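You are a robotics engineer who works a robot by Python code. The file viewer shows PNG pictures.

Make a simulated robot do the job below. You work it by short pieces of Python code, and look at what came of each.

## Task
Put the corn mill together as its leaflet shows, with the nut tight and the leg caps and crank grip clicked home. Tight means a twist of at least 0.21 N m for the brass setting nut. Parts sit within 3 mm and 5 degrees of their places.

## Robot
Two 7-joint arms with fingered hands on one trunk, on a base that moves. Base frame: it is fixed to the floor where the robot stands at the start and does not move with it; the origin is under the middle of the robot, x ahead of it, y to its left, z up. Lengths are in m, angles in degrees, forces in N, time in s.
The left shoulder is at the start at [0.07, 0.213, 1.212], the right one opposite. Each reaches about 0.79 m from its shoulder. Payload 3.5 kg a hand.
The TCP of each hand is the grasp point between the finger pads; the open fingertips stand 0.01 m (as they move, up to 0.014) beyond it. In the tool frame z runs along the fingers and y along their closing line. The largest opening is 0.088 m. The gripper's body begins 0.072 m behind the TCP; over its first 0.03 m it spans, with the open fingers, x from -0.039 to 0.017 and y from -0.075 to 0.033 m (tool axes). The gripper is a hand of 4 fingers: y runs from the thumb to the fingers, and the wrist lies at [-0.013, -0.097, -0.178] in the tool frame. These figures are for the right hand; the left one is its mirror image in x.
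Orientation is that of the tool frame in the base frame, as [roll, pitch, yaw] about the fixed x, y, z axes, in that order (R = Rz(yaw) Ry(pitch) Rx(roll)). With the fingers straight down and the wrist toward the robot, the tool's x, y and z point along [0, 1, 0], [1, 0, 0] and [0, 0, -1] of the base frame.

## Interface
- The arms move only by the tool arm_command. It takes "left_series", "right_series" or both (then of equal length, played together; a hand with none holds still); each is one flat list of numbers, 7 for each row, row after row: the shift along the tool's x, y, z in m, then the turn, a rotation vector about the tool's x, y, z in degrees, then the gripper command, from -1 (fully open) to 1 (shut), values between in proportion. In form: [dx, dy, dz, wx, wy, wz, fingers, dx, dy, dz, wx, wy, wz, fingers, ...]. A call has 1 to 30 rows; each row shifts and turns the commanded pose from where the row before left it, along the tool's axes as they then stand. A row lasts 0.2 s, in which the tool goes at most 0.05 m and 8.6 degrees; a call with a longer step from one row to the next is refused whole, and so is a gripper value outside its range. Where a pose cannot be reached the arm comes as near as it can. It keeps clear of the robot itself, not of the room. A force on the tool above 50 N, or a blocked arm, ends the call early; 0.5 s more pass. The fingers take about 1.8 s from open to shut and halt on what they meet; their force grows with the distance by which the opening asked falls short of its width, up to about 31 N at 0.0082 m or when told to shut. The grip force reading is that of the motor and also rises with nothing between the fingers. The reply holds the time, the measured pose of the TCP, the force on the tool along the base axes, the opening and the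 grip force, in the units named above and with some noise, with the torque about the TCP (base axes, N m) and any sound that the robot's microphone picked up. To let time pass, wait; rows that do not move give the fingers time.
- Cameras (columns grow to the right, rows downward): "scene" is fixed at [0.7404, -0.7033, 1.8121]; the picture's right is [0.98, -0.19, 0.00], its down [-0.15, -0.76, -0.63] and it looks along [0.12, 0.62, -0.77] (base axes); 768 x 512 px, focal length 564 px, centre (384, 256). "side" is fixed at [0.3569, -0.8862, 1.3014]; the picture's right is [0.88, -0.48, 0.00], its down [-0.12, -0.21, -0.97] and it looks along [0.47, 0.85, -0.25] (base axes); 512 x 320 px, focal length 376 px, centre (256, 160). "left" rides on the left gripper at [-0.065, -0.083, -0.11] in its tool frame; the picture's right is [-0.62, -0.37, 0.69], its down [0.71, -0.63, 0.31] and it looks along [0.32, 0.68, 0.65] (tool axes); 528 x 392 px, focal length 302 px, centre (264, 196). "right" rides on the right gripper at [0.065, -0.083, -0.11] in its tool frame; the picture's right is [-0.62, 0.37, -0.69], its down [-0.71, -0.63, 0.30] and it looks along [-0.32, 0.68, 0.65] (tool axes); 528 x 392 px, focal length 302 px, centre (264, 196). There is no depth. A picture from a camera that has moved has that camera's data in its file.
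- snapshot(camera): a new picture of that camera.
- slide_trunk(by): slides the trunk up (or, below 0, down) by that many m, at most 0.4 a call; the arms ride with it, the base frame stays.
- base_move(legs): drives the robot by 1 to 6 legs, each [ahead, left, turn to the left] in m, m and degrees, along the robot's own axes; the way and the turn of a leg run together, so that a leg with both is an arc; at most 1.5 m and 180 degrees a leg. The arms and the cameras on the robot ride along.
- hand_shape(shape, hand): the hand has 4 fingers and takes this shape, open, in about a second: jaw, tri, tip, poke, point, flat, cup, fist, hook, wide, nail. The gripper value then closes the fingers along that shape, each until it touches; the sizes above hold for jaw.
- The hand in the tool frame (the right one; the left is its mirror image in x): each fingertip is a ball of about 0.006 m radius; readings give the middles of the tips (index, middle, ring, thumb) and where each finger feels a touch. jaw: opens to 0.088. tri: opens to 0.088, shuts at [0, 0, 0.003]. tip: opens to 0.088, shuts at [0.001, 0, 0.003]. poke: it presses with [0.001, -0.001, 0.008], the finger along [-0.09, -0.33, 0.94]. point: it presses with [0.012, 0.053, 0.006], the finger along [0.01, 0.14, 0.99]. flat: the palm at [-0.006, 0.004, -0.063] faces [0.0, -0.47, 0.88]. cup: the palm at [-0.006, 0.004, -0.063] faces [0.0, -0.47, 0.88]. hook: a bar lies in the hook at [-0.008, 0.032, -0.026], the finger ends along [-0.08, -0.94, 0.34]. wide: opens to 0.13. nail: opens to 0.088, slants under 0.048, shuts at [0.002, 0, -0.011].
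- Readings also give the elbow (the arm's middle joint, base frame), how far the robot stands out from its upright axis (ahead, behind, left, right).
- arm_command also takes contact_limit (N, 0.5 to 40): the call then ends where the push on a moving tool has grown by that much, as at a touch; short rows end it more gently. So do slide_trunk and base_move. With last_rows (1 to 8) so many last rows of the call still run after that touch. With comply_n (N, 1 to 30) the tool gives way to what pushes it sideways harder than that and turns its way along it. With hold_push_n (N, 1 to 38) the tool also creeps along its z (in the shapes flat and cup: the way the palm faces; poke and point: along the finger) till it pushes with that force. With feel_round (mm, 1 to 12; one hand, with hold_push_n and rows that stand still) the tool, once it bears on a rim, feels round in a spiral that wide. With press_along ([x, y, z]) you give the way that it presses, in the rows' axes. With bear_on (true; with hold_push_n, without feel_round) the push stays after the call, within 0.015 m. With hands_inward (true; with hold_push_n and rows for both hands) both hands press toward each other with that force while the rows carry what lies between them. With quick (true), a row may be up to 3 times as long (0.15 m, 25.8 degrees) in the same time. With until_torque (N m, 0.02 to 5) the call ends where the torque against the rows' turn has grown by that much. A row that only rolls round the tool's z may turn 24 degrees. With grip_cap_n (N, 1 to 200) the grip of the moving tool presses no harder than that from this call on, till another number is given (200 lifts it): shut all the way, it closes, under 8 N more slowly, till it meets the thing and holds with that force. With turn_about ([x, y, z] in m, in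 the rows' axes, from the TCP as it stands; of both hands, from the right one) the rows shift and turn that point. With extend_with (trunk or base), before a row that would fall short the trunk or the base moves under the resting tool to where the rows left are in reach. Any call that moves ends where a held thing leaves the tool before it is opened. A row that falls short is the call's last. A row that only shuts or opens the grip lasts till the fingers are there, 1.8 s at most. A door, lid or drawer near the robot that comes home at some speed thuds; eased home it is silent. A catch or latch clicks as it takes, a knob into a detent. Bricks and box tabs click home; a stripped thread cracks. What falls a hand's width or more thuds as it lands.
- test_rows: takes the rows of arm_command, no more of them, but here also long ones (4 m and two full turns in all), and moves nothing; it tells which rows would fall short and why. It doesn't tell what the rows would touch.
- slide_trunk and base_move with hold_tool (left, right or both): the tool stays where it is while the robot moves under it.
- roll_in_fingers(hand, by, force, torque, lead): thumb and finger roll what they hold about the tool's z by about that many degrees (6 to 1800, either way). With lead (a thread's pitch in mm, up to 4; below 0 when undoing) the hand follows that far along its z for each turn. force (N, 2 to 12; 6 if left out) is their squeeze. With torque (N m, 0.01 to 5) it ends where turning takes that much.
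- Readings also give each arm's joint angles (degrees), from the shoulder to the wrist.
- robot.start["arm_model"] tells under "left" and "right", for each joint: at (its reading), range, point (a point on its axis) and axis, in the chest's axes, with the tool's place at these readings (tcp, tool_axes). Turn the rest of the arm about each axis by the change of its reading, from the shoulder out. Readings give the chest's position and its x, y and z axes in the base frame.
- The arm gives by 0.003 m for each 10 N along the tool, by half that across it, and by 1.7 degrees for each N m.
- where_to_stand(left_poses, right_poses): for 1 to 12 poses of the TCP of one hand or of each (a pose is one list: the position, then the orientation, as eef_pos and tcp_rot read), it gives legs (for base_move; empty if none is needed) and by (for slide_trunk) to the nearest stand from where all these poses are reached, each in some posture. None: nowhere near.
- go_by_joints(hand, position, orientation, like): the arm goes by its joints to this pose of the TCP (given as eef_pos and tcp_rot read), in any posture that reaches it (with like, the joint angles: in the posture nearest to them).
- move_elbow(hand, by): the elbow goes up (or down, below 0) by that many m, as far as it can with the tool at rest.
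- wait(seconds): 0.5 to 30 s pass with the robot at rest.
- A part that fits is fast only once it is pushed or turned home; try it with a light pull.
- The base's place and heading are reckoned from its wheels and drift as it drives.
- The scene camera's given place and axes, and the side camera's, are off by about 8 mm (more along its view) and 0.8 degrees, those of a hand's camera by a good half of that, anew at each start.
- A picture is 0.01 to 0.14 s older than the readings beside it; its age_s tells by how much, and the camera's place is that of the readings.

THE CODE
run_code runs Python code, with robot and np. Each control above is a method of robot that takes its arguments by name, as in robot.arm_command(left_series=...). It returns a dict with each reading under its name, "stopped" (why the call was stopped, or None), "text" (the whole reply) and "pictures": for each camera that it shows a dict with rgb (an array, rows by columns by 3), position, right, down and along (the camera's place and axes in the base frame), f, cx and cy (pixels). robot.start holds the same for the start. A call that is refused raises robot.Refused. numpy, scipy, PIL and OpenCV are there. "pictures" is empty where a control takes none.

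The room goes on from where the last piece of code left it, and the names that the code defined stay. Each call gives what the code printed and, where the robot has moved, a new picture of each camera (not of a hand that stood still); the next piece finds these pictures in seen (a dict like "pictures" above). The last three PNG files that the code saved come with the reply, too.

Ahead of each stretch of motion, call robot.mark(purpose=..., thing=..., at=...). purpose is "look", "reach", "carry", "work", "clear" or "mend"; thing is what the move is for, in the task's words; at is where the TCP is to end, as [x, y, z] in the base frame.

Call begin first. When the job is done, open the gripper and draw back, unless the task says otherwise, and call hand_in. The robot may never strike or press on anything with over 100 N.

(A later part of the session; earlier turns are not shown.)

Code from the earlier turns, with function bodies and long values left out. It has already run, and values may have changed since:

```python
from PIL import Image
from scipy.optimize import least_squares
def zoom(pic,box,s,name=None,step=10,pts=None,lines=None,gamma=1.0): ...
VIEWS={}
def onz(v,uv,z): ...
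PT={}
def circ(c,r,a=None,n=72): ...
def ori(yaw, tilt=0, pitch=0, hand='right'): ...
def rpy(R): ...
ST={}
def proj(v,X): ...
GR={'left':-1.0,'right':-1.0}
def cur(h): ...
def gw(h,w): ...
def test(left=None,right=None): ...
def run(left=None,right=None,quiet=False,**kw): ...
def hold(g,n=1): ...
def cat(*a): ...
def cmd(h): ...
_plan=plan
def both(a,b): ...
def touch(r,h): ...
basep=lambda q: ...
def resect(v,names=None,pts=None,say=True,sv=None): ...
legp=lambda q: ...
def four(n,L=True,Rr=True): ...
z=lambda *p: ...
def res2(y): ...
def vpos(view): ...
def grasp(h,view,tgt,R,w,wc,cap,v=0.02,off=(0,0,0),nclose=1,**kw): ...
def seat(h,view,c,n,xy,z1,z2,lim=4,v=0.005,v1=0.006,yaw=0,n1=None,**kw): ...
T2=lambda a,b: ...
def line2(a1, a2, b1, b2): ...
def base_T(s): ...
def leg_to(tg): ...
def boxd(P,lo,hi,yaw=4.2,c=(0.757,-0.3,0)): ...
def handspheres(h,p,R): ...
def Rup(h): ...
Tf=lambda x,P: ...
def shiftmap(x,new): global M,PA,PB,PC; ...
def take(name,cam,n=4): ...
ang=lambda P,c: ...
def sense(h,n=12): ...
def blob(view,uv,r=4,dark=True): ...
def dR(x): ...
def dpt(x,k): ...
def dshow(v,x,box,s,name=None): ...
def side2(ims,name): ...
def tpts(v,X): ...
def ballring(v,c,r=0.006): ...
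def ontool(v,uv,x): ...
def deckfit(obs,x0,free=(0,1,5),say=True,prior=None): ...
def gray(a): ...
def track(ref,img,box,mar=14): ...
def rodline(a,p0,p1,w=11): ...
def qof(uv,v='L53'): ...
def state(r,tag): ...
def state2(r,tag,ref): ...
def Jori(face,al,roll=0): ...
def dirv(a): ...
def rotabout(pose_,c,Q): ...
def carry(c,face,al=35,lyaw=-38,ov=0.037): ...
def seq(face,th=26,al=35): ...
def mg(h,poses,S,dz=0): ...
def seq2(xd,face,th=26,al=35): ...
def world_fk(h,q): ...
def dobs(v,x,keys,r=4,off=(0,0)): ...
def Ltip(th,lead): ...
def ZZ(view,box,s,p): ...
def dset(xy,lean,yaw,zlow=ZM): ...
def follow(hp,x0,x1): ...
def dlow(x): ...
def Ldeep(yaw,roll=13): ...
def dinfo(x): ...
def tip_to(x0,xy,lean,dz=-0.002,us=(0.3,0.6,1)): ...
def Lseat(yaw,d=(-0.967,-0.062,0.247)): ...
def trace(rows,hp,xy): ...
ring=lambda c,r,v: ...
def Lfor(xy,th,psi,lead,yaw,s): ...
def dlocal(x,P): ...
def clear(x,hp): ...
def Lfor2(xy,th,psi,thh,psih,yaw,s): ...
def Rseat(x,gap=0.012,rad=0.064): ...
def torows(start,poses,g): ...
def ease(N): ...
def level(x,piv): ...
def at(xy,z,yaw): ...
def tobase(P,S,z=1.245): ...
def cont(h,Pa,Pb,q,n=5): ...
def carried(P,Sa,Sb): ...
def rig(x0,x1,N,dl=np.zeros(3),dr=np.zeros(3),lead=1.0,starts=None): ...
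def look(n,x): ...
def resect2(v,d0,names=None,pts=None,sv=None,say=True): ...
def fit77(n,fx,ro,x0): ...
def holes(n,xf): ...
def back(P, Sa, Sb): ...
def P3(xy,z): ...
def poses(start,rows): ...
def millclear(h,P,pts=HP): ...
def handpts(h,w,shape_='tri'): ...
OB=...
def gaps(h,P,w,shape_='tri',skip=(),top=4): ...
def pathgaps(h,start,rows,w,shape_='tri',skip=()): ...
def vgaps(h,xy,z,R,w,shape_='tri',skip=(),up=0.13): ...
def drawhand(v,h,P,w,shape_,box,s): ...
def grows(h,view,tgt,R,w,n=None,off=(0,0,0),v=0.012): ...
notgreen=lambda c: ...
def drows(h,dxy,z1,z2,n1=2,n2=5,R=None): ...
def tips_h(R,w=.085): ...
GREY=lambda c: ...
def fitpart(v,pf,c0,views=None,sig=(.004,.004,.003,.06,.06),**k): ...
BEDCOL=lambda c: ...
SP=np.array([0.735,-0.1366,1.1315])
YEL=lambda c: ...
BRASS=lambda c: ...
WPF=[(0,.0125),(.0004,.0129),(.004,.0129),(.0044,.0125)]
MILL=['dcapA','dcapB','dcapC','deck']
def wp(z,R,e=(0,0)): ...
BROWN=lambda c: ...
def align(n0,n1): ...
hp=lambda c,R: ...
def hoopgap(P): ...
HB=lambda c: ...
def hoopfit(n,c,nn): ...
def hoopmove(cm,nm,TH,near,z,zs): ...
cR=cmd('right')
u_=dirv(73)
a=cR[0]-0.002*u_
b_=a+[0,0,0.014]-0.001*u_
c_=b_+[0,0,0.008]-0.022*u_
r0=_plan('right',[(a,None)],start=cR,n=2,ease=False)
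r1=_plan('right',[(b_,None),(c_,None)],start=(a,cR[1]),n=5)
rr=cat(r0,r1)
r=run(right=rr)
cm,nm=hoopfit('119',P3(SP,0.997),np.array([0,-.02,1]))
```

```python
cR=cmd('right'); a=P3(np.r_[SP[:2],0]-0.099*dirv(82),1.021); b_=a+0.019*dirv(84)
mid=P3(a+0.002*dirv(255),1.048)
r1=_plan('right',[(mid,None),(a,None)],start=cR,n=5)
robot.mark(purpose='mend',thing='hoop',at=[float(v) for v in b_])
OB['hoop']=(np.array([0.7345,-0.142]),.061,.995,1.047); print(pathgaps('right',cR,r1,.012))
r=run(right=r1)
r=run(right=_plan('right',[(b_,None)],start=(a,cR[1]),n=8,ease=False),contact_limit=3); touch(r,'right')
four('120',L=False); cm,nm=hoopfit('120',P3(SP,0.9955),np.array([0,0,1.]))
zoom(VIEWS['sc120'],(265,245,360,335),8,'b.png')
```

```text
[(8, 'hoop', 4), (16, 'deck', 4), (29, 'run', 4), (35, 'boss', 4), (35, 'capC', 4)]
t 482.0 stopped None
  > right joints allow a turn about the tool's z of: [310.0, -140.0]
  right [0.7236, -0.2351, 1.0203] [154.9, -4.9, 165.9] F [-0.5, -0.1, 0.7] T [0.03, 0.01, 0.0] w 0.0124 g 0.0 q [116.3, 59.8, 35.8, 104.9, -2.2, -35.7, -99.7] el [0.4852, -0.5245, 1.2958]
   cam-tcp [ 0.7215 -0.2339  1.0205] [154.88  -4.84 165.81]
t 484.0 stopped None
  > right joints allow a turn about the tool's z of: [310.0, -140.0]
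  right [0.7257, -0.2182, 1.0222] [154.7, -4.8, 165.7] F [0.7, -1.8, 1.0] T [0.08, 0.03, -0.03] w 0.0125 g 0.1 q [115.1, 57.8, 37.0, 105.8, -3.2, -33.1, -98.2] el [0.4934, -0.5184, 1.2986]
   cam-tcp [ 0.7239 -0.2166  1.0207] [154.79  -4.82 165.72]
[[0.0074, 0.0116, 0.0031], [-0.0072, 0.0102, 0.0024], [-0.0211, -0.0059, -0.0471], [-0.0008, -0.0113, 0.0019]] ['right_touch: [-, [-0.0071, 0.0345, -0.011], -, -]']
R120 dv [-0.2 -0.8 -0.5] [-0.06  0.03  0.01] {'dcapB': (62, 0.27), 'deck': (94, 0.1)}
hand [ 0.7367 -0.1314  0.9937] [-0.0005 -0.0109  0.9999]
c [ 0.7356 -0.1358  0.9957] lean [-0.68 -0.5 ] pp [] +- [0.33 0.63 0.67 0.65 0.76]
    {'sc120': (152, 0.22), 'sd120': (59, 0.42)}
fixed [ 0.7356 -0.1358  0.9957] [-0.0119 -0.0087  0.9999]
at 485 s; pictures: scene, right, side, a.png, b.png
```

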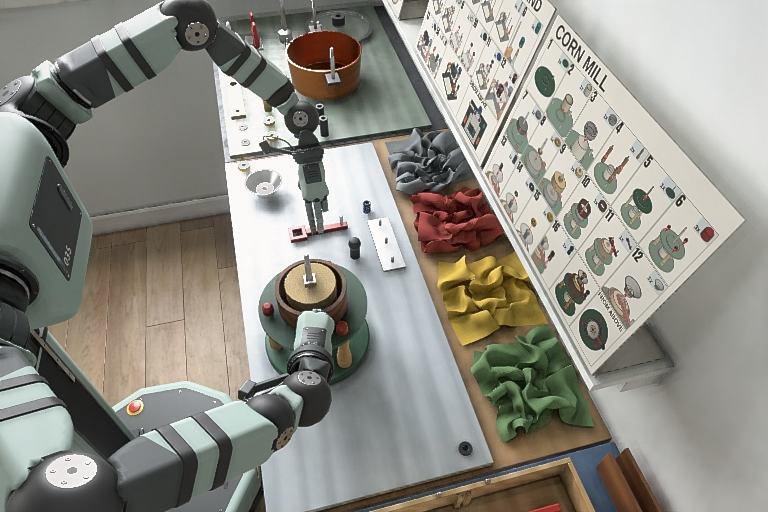

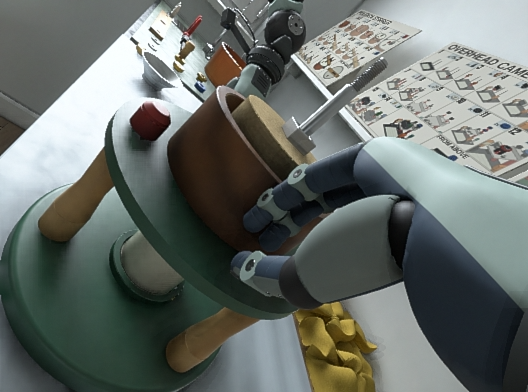

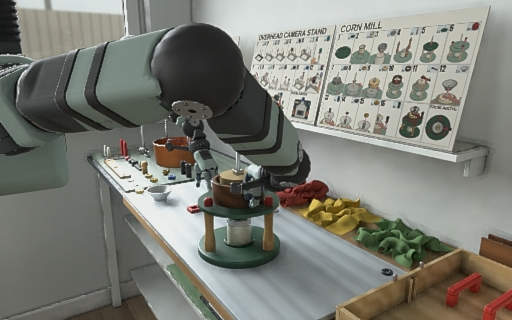

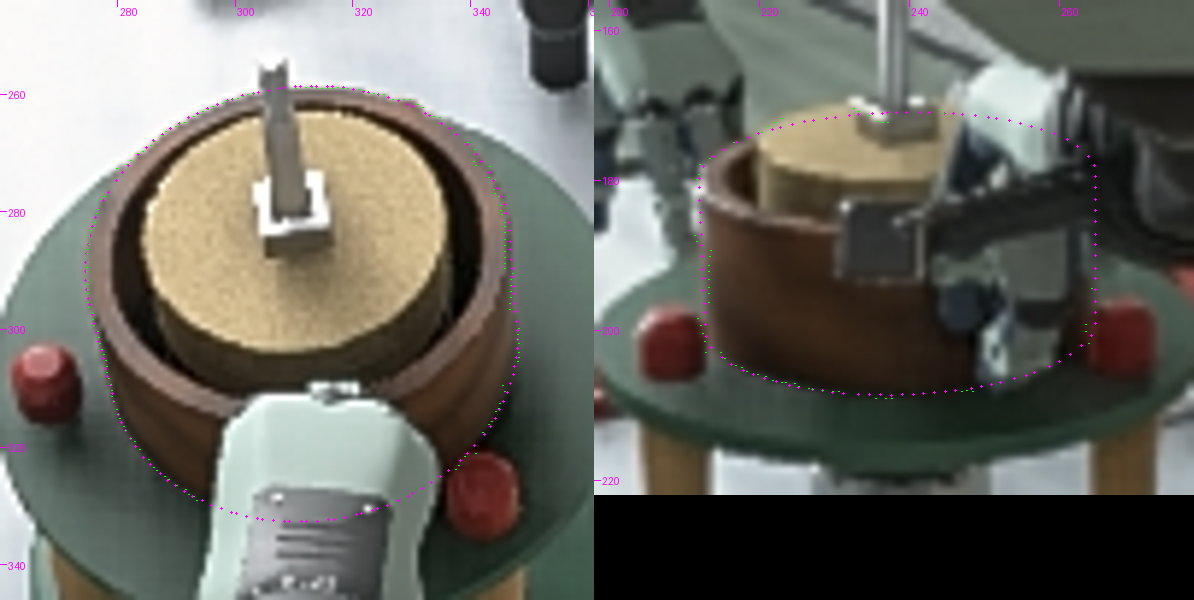

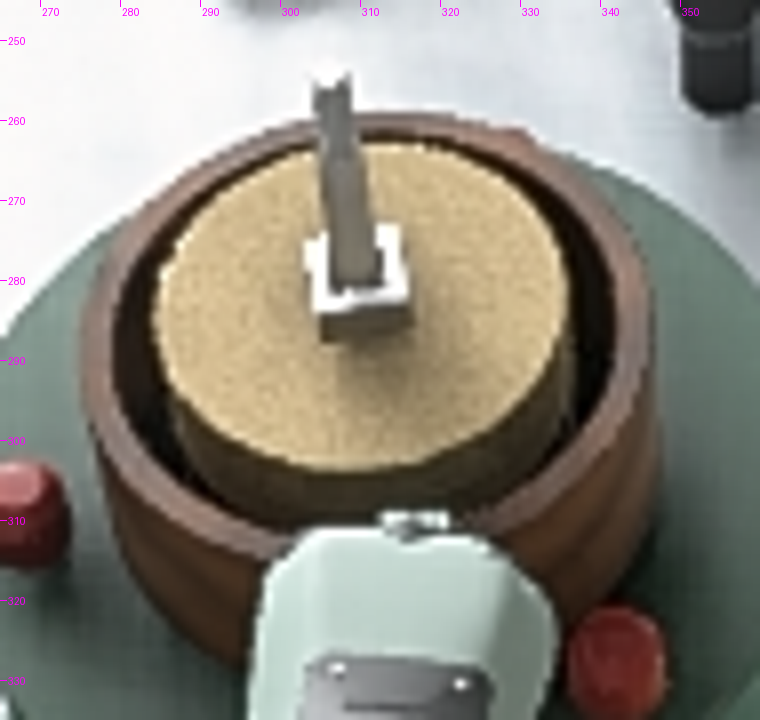

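```python
OB['hoop']=(SP[:2],.061,.995,1.045)
take('L121','left')
side2([zoom(VIEWS['L121'],(280,180,450,330),5.5,pts=[proj('L121',PT[k]) for k in('ckA','ckB','ckC','ckD')]),zoom(VIEWS['R107'],(35,85,165,160),6,pts=[proj('R107',PT[k]) for k in('ckA','ckB','ckC','ckD','cpin')])],'a.png')
side2([zoom(VIEWS['R97'],(70,80,195,145),8,pts=[proj('R97',PT[k]) for k in('ckA','ckB','ckC','ckD','cpin')]),zoom(VIEWS['sc97'],(283,208,355,250),10,pts=[proj('sc97',PT[k]) for k in('ckA','ckB','ckC','ckD','cpin')])],'b.png')
```

```text
at 487 s; pictures: a.png, b.png
```

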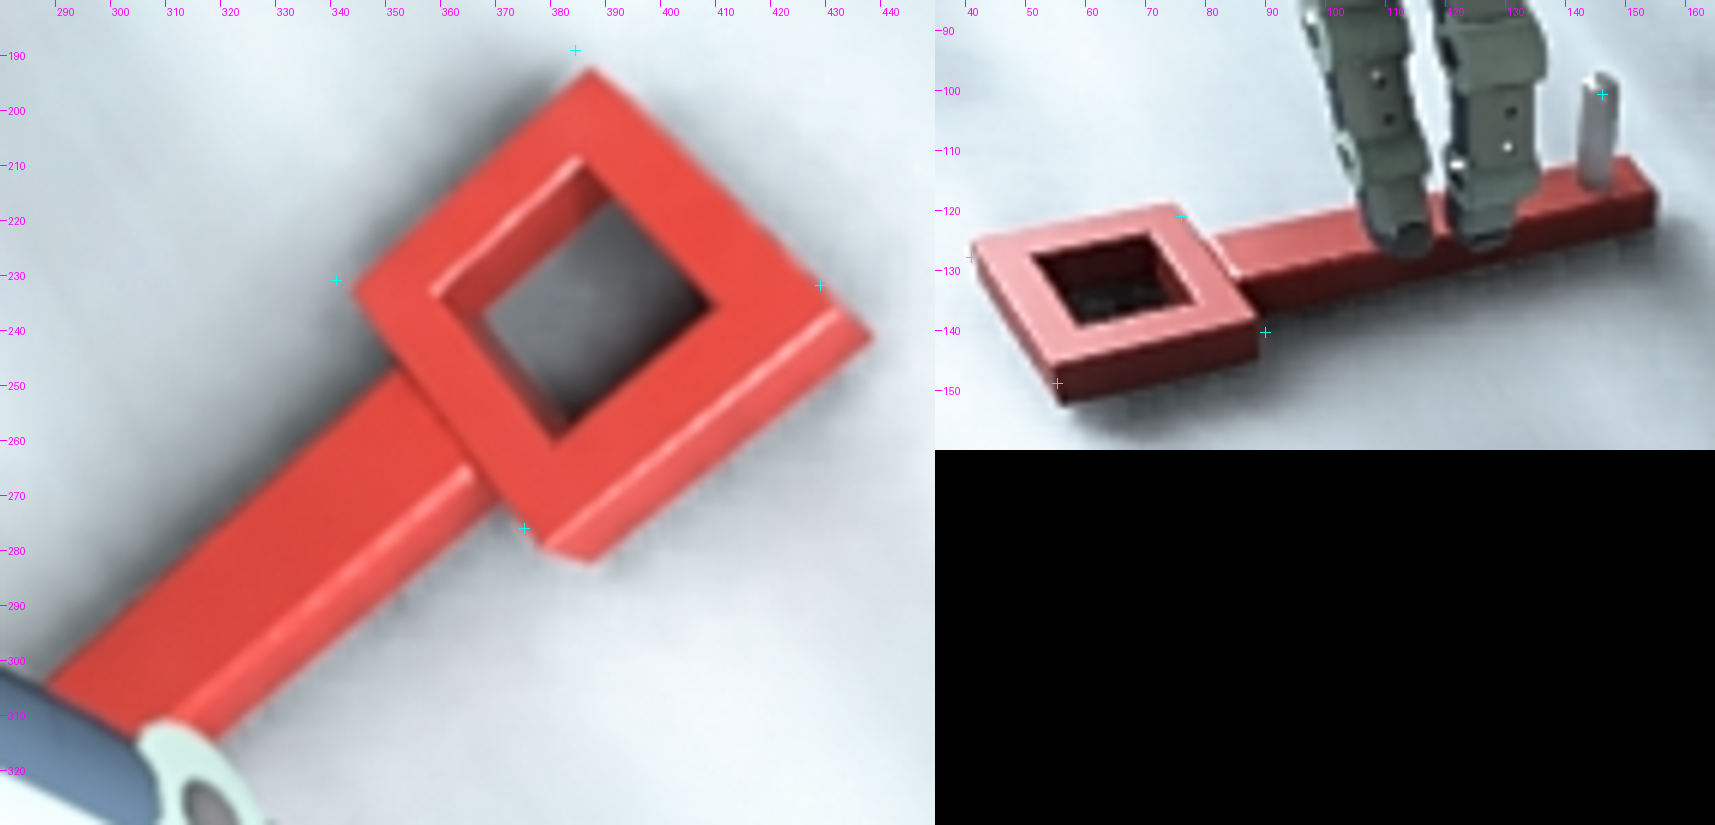

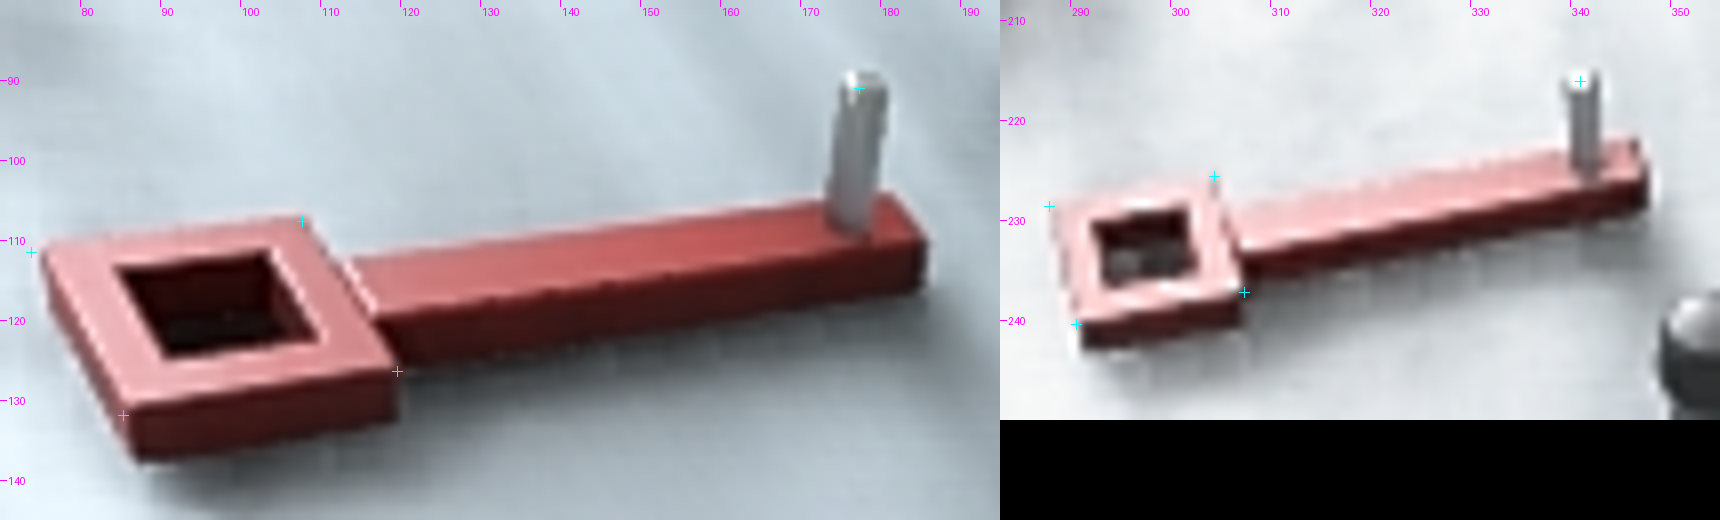

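```python
import inspect
print(PT)
print(OB)
print(cur('left'),cur('right'))
print(GR)
print(WPF)
```

```text
{'pinA': array([ 0.7714, -0.0655,  0.9074]), 'pinB': array([ 0.6575, -0.1388,  0.9075]), 'pinC': array([ 0.777 , -0.2008,  0.9073]), 'bed': array([ 0.9065, -0.115 ,  0.8926]), 'cap1': array([ 0.929 , -0.0224,  0.8789]), 'cap2': array([ 0.8157, -0.2668,  0.8788]), 'cap3': array([ 0.8008, -0.3186,  0.8785]), 'run': array([ 0.8915, -0.3176,  0.909 ]), 'bw': array([ 0.9548, -0.3968,  0.8741]), 'h1': array([0.7844, 0.3706, 0.879 ]), 'h2': array([0.9058, 0.31  , 0.879 ]), 'h3': array([0.7923, 0.2354, 0.879 ]), 'sp': array([0.8274, 0.3054, 1.0146]), 'nut': array([0.6171, 0.3847, 0.8847]), 'wash': array([0.696 , 0.391 , 0.8745]), 'hop': array([0.6625, 0.2912, 0.8851]), 'cpin': array([0.8245, 0.1461, 0.9088]), 'leg1': array([0.9103, 0.1335, 0.9951]), 'leg2': array([0.9137, 0.0785, 0.995 ]), 'spring': array([0.8899, 0.1868, 0.8849]), 'grip': array([0.8402, 0.0582, 0.9136]), 'leg3': array([0.9162, 0.0237, 0.9951]), 's1': array([0.8529, 0.2653, 0.8861]), 's2': array([0.8485, 0.3466, 0.886 ]), 's3': array([0.7806, 0.302 , 0.8861]), 'ckA': array([0.7446, 0.122 , 0.882 ]), 'ckB': array([0.7074, 0.1193, 0.882 ]), 'ckC': array([0.7048, 0.1556, 0.8821]), 'ckD': array([0.7421, 0.1577, 0.8821]), 'y1': array([ 1.0094, -0.1979,  0.8619]), 'g1': array([ 1.0281, -0.2103,  0.8594]), 'y2': array([ 1.1942, -0.182 ,  0.8599]), 'y3': array([ 1.1812, -0.0819,  0.8982])}
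{'deck': (array([ 0.735 , -0.1358]), 0.0975, 0.987, 0.995), 'boss': (array([ 0.735 , -0.1358]), 0.052, 0.995, 1.002), 'spindle': (array([ 0.735 , -0.1366]), 0.005, 1.0, 1.132), 'base': (array([ 0.735 , -0.1358]), 0.1, 0.871, 0.886), 'grip': (array([0.8402, 0.0582]), 0.013, 0.871, 0.927), 'spring': (array([0.8899, 0.1868]), 0.008, 0.871, 0.9), 'hop': (array([0.6625, 0.2912]), 0.042, 0.871, 0.908), 'cpin': (array([0.8245, 0.1461]), 0.004, 0.871, 0.91), 'nut': (array([0.6171, 0.3847]), 0.0125, 0.871, 0.885), 'mat': (array([0.8, 0. ]), 0.6, 0.8, 0.871), 'legA': (array([ 0.7716, -0.0659]), 0.012, 0.886, 0.987), 'legB': (array([ 0.657 , -0.1401]), 0.012, 0.886, 0.987), 'legC': (array([ 0.7764, -0.2014]), 0.012, 0.886, 0.987), 'rack1': (array([0.9103, 0.1335]), 0.004, 0.871, 0.897), 'rack2': (array([0.9137, 0.0785]), 0.004, 0.871, 0.897), 'rack3': (array([0.9162, 0.0237]), 0.004, 0.871, 0.897), 'capB': (array([ 0.657 , -0.1401]), 0.0097, 0.995, 1.014), 'capC': (array([ 0.7764, -0.2014]), 0.0097, 0.995, 1.014), 'capA': (array([ 0.7716, -0.0659]), 0.0097, 0.995, 1.014), 'bed': (array([ 0.735 , -0.1366]), 0.0426, 1.002, 1.024), 'run': (array([ 0.735 , -0.1366]), 0.0432, 1.028, 1.0565), 'runboss': (array([ 0.735 , -0.1366]), 0.014, 1.05, 1.068), 'hoop': (array([ 0.735 , -0.1366]), 0.061, 0.995, 1.045)}
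(array([0.7616, 0.1415, 0.9339]), array([[ 0.997 ,  0.0771, -0.0049],
       [ 0.0771, -0.997 , -0.0006],
       [-0.0049,  0.0003, -1.    ]])) (array([ 0.7235, -0.2165,  1.0203]), array([[-0.9657,  0.258 ,  0.0305],
       [ 0.2455,  0.8679,  0.4319],
       [ 0.085 ,  0.4246, -0.9014]]))
{'left': -1.0, 'right': 0.7272727272727273}
[(0, 0.0125), (0.0004, 0.0129), (0.004, 0.0129), (0.0044, 0.0125)]
at 489 s; pictures: none, as the robot has not moved
```

```python
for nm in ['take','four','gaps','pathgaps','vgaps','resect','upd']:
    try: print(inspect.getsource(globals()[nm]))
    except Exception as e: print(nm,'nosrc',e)
four(122)
Image.fromarray(VIEWS['L122']['rgb']).resize((1056,784),Image.LANCZOS).save('a.png')
Image.fromarray(VIEWS['sc122']['rgb']).resize((1536,1024),Image.LANCZOS).save('b.png')
Image.fromarray(VIEWS['R122']['rgb']).resize((1056,784),Image.LANCZOS).save('c.png')
```

```text
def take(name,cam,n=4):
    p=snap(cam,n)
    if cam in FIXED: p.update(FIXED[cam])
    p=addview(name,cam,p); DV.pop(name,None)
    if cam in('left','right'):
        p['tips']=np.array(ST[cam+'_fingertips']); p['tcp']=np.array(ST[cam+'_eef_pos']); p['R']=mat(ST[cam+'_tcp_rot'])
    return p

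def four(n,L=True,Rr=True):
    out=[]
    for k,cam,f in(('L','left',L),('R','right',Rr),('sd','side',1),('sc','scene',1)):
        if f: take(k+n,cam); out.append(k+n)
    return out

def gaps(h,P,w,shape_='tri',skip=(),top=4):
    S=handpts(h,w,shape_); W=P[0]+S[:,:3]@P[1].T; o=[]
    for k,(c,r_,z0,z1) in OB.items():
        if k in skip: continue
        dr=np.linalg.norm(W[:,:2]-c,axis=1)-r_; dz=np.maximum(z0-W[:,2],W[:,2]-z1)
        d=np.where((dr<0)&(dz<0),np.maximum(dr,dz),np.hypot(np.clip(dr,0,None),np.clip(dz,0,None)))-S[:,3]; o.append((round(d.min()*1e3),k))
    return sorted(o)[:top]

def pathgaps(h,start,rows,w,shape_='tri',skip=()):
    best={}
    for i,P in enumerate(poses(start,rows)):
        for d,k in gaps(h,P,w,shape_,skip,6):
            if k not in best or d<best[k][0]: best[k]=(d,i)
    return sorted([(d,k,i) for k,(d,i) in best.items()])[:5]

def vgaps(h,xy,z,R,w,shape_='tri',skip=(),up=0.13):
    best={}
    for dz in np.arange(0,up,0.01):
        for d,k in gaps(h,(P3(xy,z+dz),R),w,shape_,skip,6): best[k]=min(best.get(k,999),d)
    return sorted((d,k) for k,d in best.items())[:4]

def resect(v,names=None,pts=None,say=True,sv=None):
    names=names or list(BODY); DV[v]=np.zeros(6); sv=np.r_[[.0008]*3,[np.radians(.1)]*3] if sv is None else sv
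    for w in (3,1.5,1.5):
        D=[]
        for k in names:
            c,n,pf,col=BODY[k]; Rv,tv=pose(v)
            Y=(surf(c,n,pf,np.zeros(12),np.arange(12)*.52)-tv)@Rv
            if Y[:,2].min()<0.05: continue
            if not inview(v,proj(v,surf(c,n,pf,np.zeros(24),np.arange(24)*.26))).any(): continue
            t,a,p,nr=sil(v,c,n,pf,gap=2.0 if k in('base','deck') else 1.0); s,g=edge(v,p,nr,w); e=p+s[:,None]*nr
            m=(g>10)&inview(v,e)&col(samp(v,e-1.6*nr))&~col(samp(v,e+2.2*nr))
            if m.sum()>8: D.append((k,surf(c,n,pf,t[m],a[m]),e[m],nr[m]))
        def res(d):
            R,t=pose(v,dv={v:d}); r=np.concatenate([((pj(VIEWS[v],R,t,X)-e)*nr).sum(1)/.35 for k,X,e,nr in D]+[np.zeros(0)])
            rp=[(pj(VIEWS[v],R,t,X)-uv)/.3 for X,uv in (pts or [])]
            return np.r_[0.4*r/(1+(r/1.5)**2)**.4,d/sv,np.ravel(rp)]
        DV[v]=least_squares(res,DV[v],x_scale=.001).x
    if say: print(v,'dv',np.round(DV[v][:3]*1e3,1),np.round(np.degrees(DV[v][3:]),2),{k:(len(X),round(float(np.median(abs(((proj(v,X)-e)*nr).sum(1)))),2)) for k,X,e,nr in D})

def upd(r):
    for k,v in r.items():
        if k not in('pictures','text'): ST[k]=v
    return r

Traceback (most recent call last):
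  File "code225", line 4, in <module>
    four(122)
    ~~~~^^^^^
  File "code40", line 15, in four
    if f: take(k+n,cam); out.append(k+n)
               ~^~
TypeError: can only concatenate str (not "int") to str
at 489 s; pictures: none, as the robot has not moved
```

```python
four('122')
Image.fromarray(VIEWS['L122']['rgb'].astype(np.uint8)).resize((1056,784),Image.LANCZOS).save('a.png')
Image.fromarray(VIEWS['sc122']['rgb'].astype(np.uint8)).resize((1536,1024),Image.LANCZOS).save('b.png')
Image.fromarray(VIEWS['R122']['rgb'].astype(np.uint8)).resize((1056,784),Image.LANCZOS).save('c.png')
```

```text
at 491 s; pictures: a.png, b.png, c.png
```

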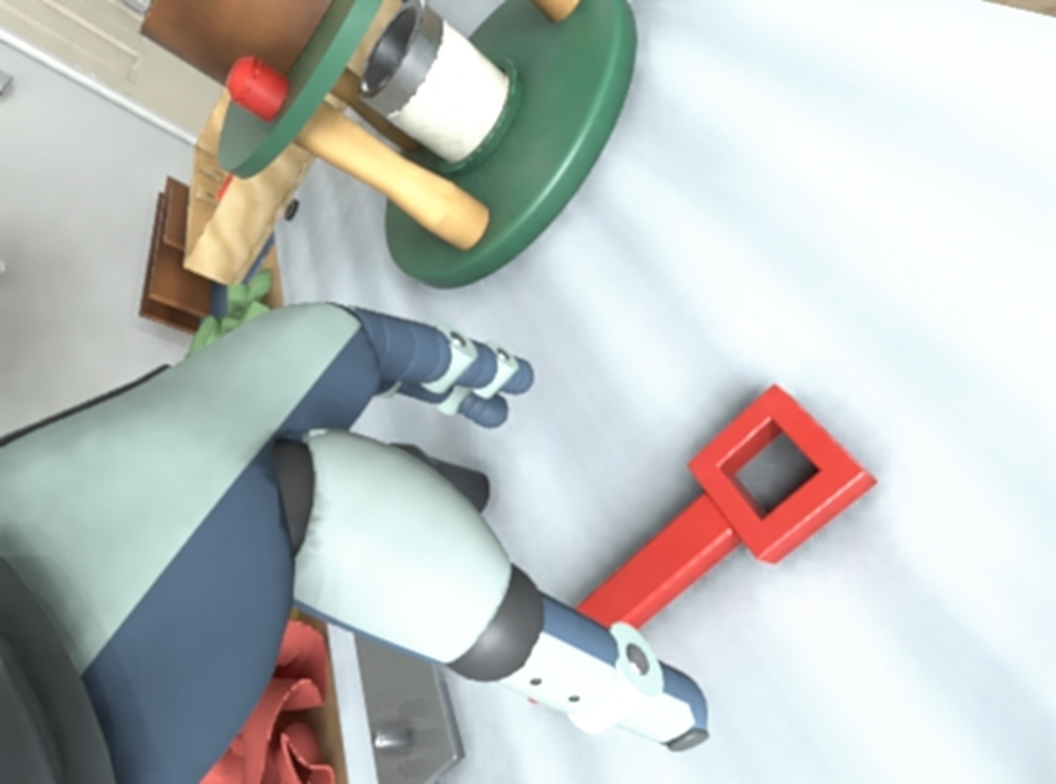

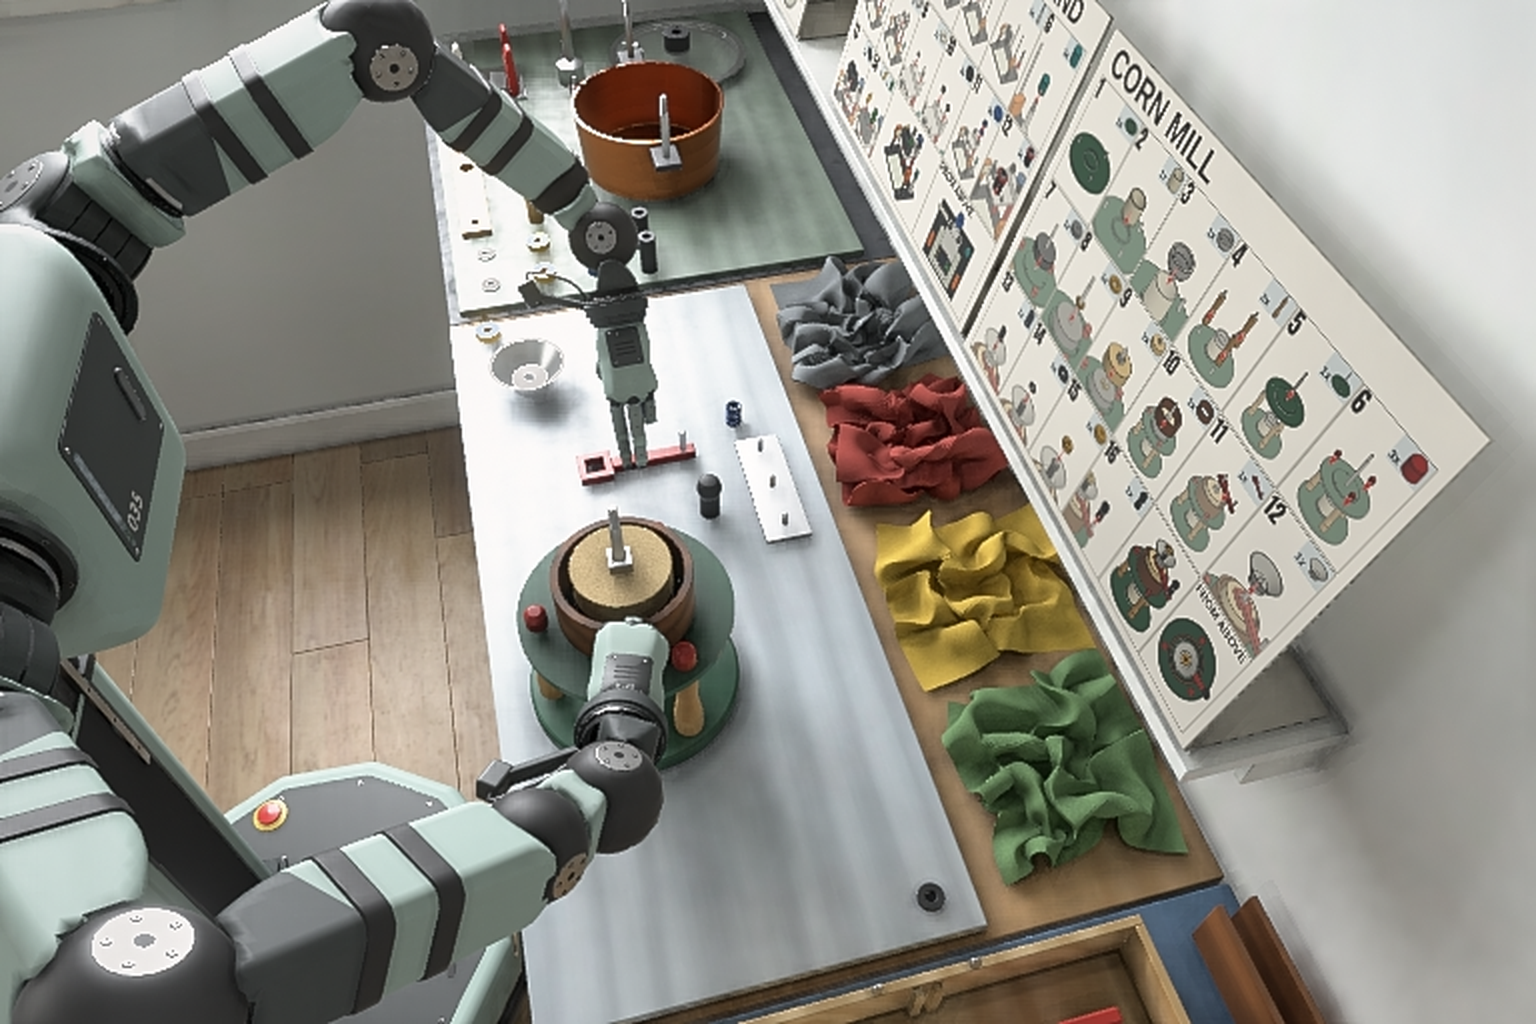

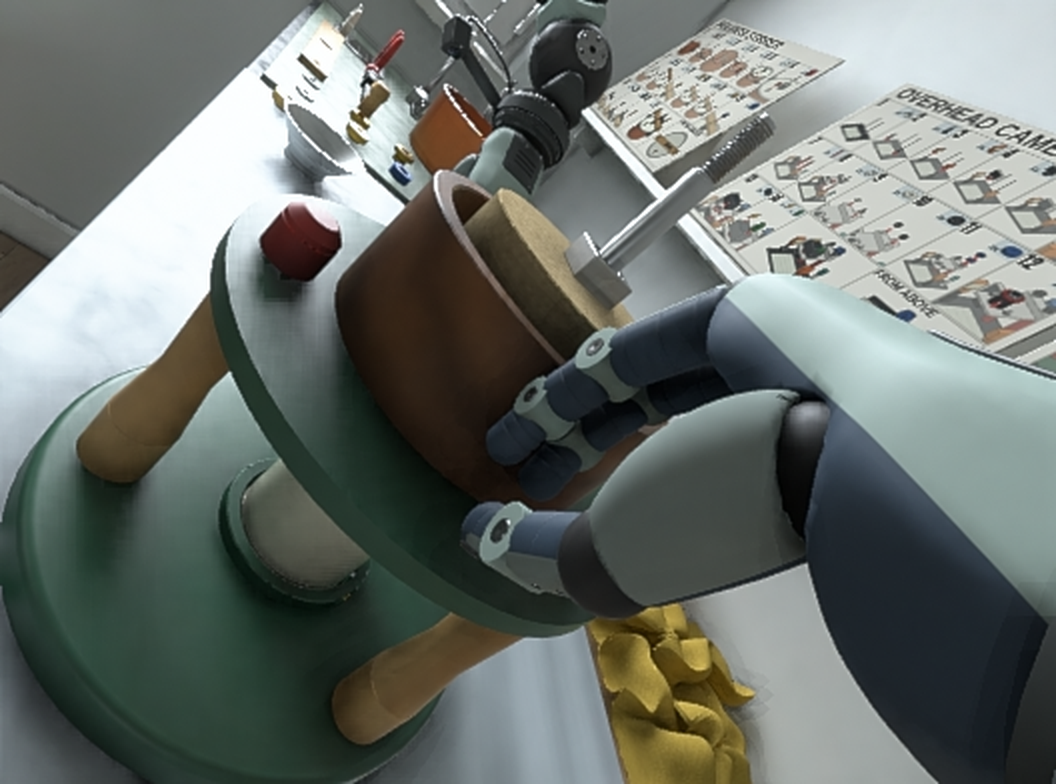

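```python
zoom(VIEWS['L122'],(280,180,450,330),6,'a.png')
zoom(VIEWS['sc122'],(280,205,360,250),13,'b.png')
side2([zoom(VIEWS['sc122'],(290,255,330,295),18),zoom(VIEWS['R122'],(275,105,325,160),14)],'c.png')
print(handpts('left',0.02,'tri')[:,:3].min(0),handpts('left',0.02,'tri')[:,:3].max(0))
print(ST['left_fingertips'])
```

```text
[-0.07  -0.097 -0.178] [0.026  0.0358 0.003 ]
[[-0.0073, 0.05, 0.0022], [0.0076, 0.0498, 0.0032], [0.0205, -0.0064, -0.0465], [-0.0009, -0.0504, 0.0015]]
at 491 s; pictures: a.png, b.png, c.png
```

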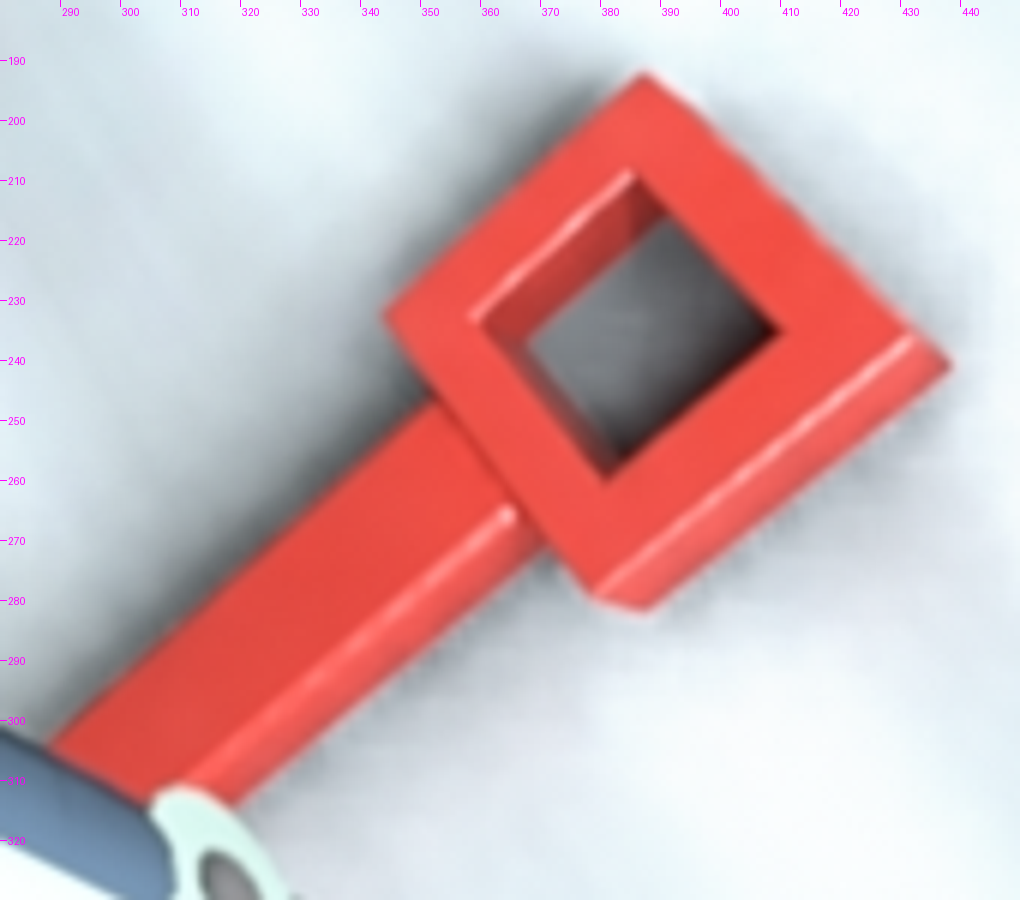

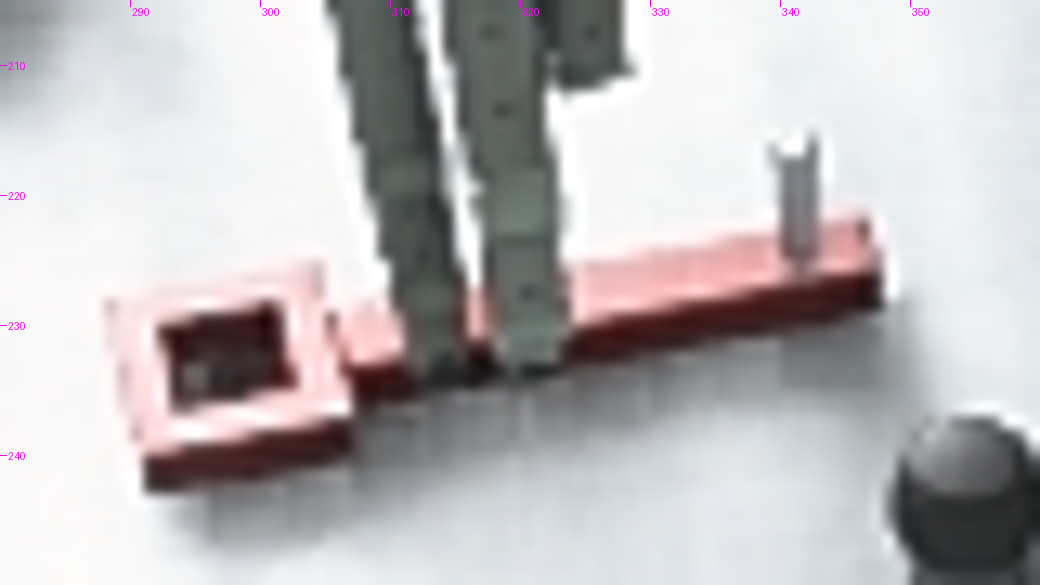

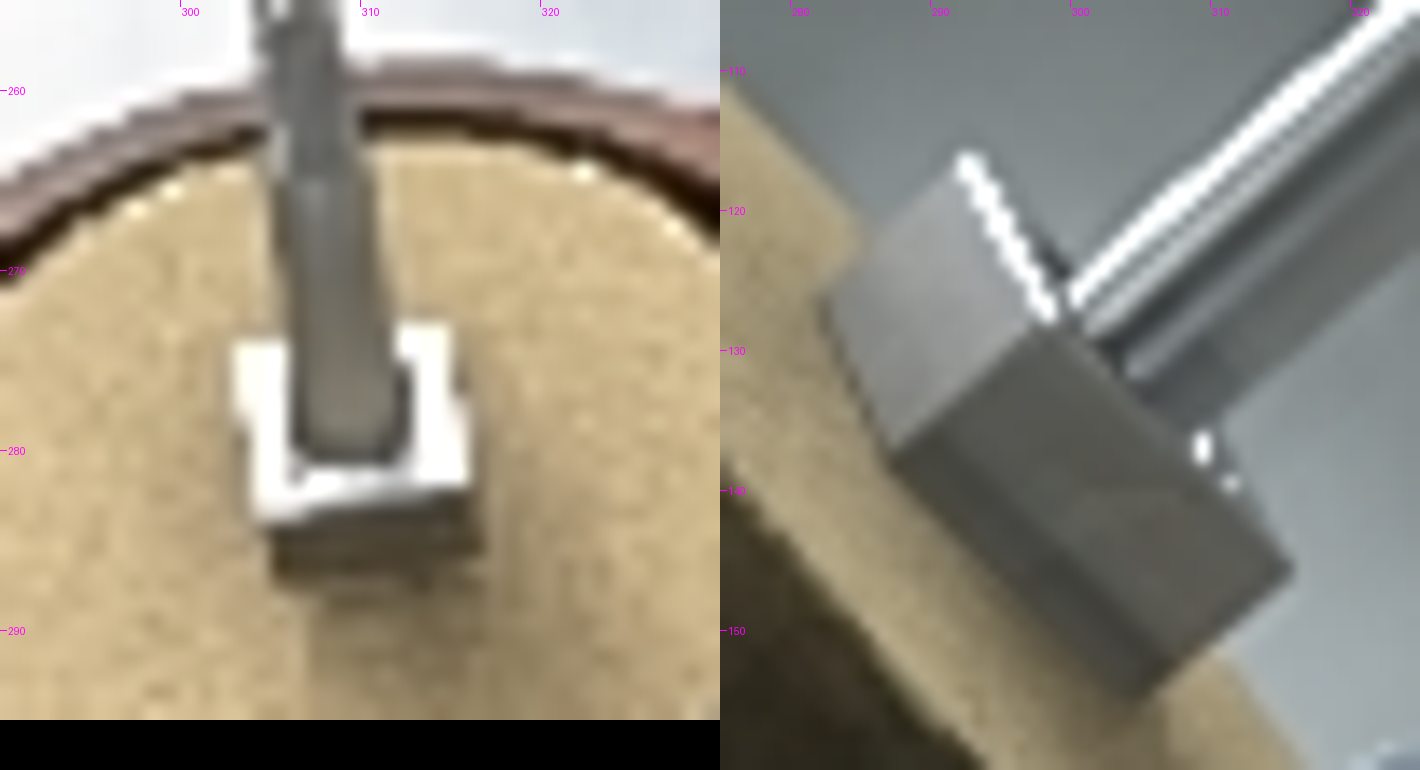

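```python
np.set_printoptions(precision=4,suppress=True)
v='L122'
def px(b,s,p): return np.array([b[0]+p[0]/s,b[1]+p[1]/s])
b=(280,180); 
outer=[px(b,6,p) for p in [(645,70),(915,335),(591,597),(380,314)]]
inner=[px(b,6,p) for p in [(636,174),(783,331),(607,482),(474,319)]]
for z in (0.881,0.882,0.883):
    O=np.array([onz(v,p,z) for p in outer]); I=np.array([onz(v,p,z) for p in inner])
    print(z,O.mean(0),I.mean(0),np.linalg.norm(O-np.roll(O,1,0),axis=1),np.linalg.norm(I-np.roll(I,1,0),axis=1), np.degrees(np.arctan2(*(O-np.roll(O,1,0))[:,[1,0]].T)))
print('bottom', onz(v,px(b,6,(953,367)),0.871), onz(v,px(b,6,(647,614)),0.871), O[1],O[2])
for z in (0.880,0.881):
    print([onz(v,px(b,6,p),z) for p in [(436,397),(50,745),(515,515),(185,785)]])
print([onz(v,px(b,6,p),0.871) for p in [(552,541),(235,805)]])
# boss
resect('R122',MILL)
b=(275,105)
for p,z in [((965-720,150),1.0665),((1045-720,320),1.0665),((1297-720,571),1.0665),((815-720,300),1.0555),((893-720,455),1.0555),((1140-720,700),1.0555)]:
    uv=px(b,14,p); print(uv)
E=[px(b,14,p) for p in [(965-720,150),(1045-720,320),(1297-720,571),(815-720,300),(893-720,455),(1140-720,700)]]
S=[px((290,255),18,p) for p in [(232,342),(255,520),(470,487),(450,322)]]
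def bossres(x):
    c=x[:2]; a=x[2]; hw=x[3]; zt=x[4]; zb=x[5]
    K=[c+hw*np.sqrt(2)*dirv(a+k)[:2] for k in (135,225,315,45)]
    r=[proj('R122',P3(K[i%3],zt if i<3 else zb))-E[i] for i in range(6)]
    r2=np.array([proj('sc122',P3(K[i],zt))-S[i] for i in range(4)]); r2=r2-r2.mean(0)
    return np.r_[np.ravel(r),np.ravel(r2),(c-SP[:2])/0.0005]
s=least_squares(bossres,[0.735,-0.1366,3,0.0097,1.0665,1.0555],x_scale=[.001,.001,1,.001,.001,.001]); print(s.x,s.fun)
```

```text
0.881 [0.7246 0.1407 0.881 ] [0.7246 0.1409 0.881 ] [0.037  0.0366 0.037  0.0367] [0.0217 0.0212 0.0213 0.0216] [-176.9919   93.4295    3.1345  -86.6642]
0.882 [0.7244 0.1412 0.882 ] [0.7244 0.1414 0.882 ] [0.0368 0.0364 0.0368 0.0364] [0.0216 0.0211 0.0212 0.0215] [-176.9919   93.4295    3.1345  -86.6642]
0.883 [0.7242 0.1417 0.883 ] [0.7242 0.1418 0.883 ] [0.0365 0.0362 0.0366 0.0362] [0.0215 0.021  0.021  0.0214] [-176.9919   93.4295    3.1345  -86.6642]
bottom [0.7053 0.1586 0.871 ] [0.7414 0.1608 0.871 ] [0.7049 0.1587 0.883 ] [0.7414 0.1607 0.883 ]
[array([0.7443, 0.1343, 0.88  ]), array([0.8052, 0.1381, 0.88  ]), array([0.7441, 0.1491, 0.88  ]), array([0.7911, 0.151 , 0.88  ])]
[array([0.744 , 0.1348, 0.881 ]), array([0.8046, 0.1385, 0.881 ]), array([0.7438, 0.1496, 0.881 ]), array([0.7905, 0.1514, 0.881 ])]
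[array([0.7452, 0.1498, 0.871 ]), array([0.7917, 0.1524, 0.871 ])]
R122 dv [-0.4 -1.6 -0.4] [-0.01  0.06 -0.05] {'dcapB': (65, 0.17), 'deck': (94, 0.13)}
[292.5    115.7143]
[298.2143 127.8571]
[316.2143 145.7857]
[281.7857 126.4286]
[287.3571 137.5   ]
[305. 155.]
[ 0.7348 -0.1365 -0.2464  0.0097  1.0657  1.0559] [ 0.0939  0.4964  0.2982 -0.3731 -0.0567  0.2922  0.2902 -0.6308 -0.2794  0.1316 -0.0228  0.4606  0.2603  0.511   0.218  -0.2883 -0.1051 -0.1734 -0.3732
 -0.0494 -0.3073  0.181 ]
at 491 s; pictures: none, as the robot has not moved
```

```python
Image.fromarray(VIEWS['sd122']['rgb'].astype(np.uint8)).resize((1536,960),Image.LANCZOS).save('a.png')
ce=np.array([0.7244,0.1413]); cdir=3.25
gC=ce+0.0385*dirv(cdir)[:2]; RLc=ori(cdir-90,hand='left'); print(gC)
pr,Rr=cmd('right'); print(pr,rpy(Rr))
wayR=[(pr+0.025*P3(dirv(262)[:2],0)+[0,0,0.005],None),(pr+0.075*P3(dirv(262)[:2],0)+[0,0,0.05],ori(78,5,25))]
pl,Rl=cmd('left'); err=vpos('L122')-pl; print(err)
tl=P3(gC,0.8805+0.012)-err
L,Rr_=both(dict(way=[(P3(tl[:2],0.91),RLc),(tl,RLc)],g=gw('left',0.036)),dict(way=wayR,v=0.02))
test(L,Rr_); print(len(L),pathgaps('right',(pr,Rr),Rr_,0.012),pathgaps('left',(pl,Rl),L,0.036))
```

```text
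[0.7628 0.1435]
[ 0.7238 -0.2151  1.0215] [154.7306  -4.7074 165.9251]
[-0.0005  0.0006 -0.001 ]
TEST every row is in reach
left fingertips at the last pose, as now bent (base frame): [[0.759, 0.092, 0.891], [0.773, 0.093, 0.89], [0.784, 0.15, 0.94], [0.76, 0.193, 0.892]]
right fingertips at the last pose, as now bent (base frame): [[0.709, -0.277, 1.074], [0.722, -0.279, 1.073], [0.733, -0.319, 1.11], [0.711, -0.3, 1.064]]
7 [(2, 'hoop', 0), (13, 'deck', 0), (16, 'run', 0), (24, 'bed', 0), (26, 'boss', 0)] [(13, 'mat', 6), (28, 'cpin', 5), (56, 'grip', 4), (86, 'hop', 6), (98, 'spring', 6)]
at 494 s; pictures: scene, side, a.png
```

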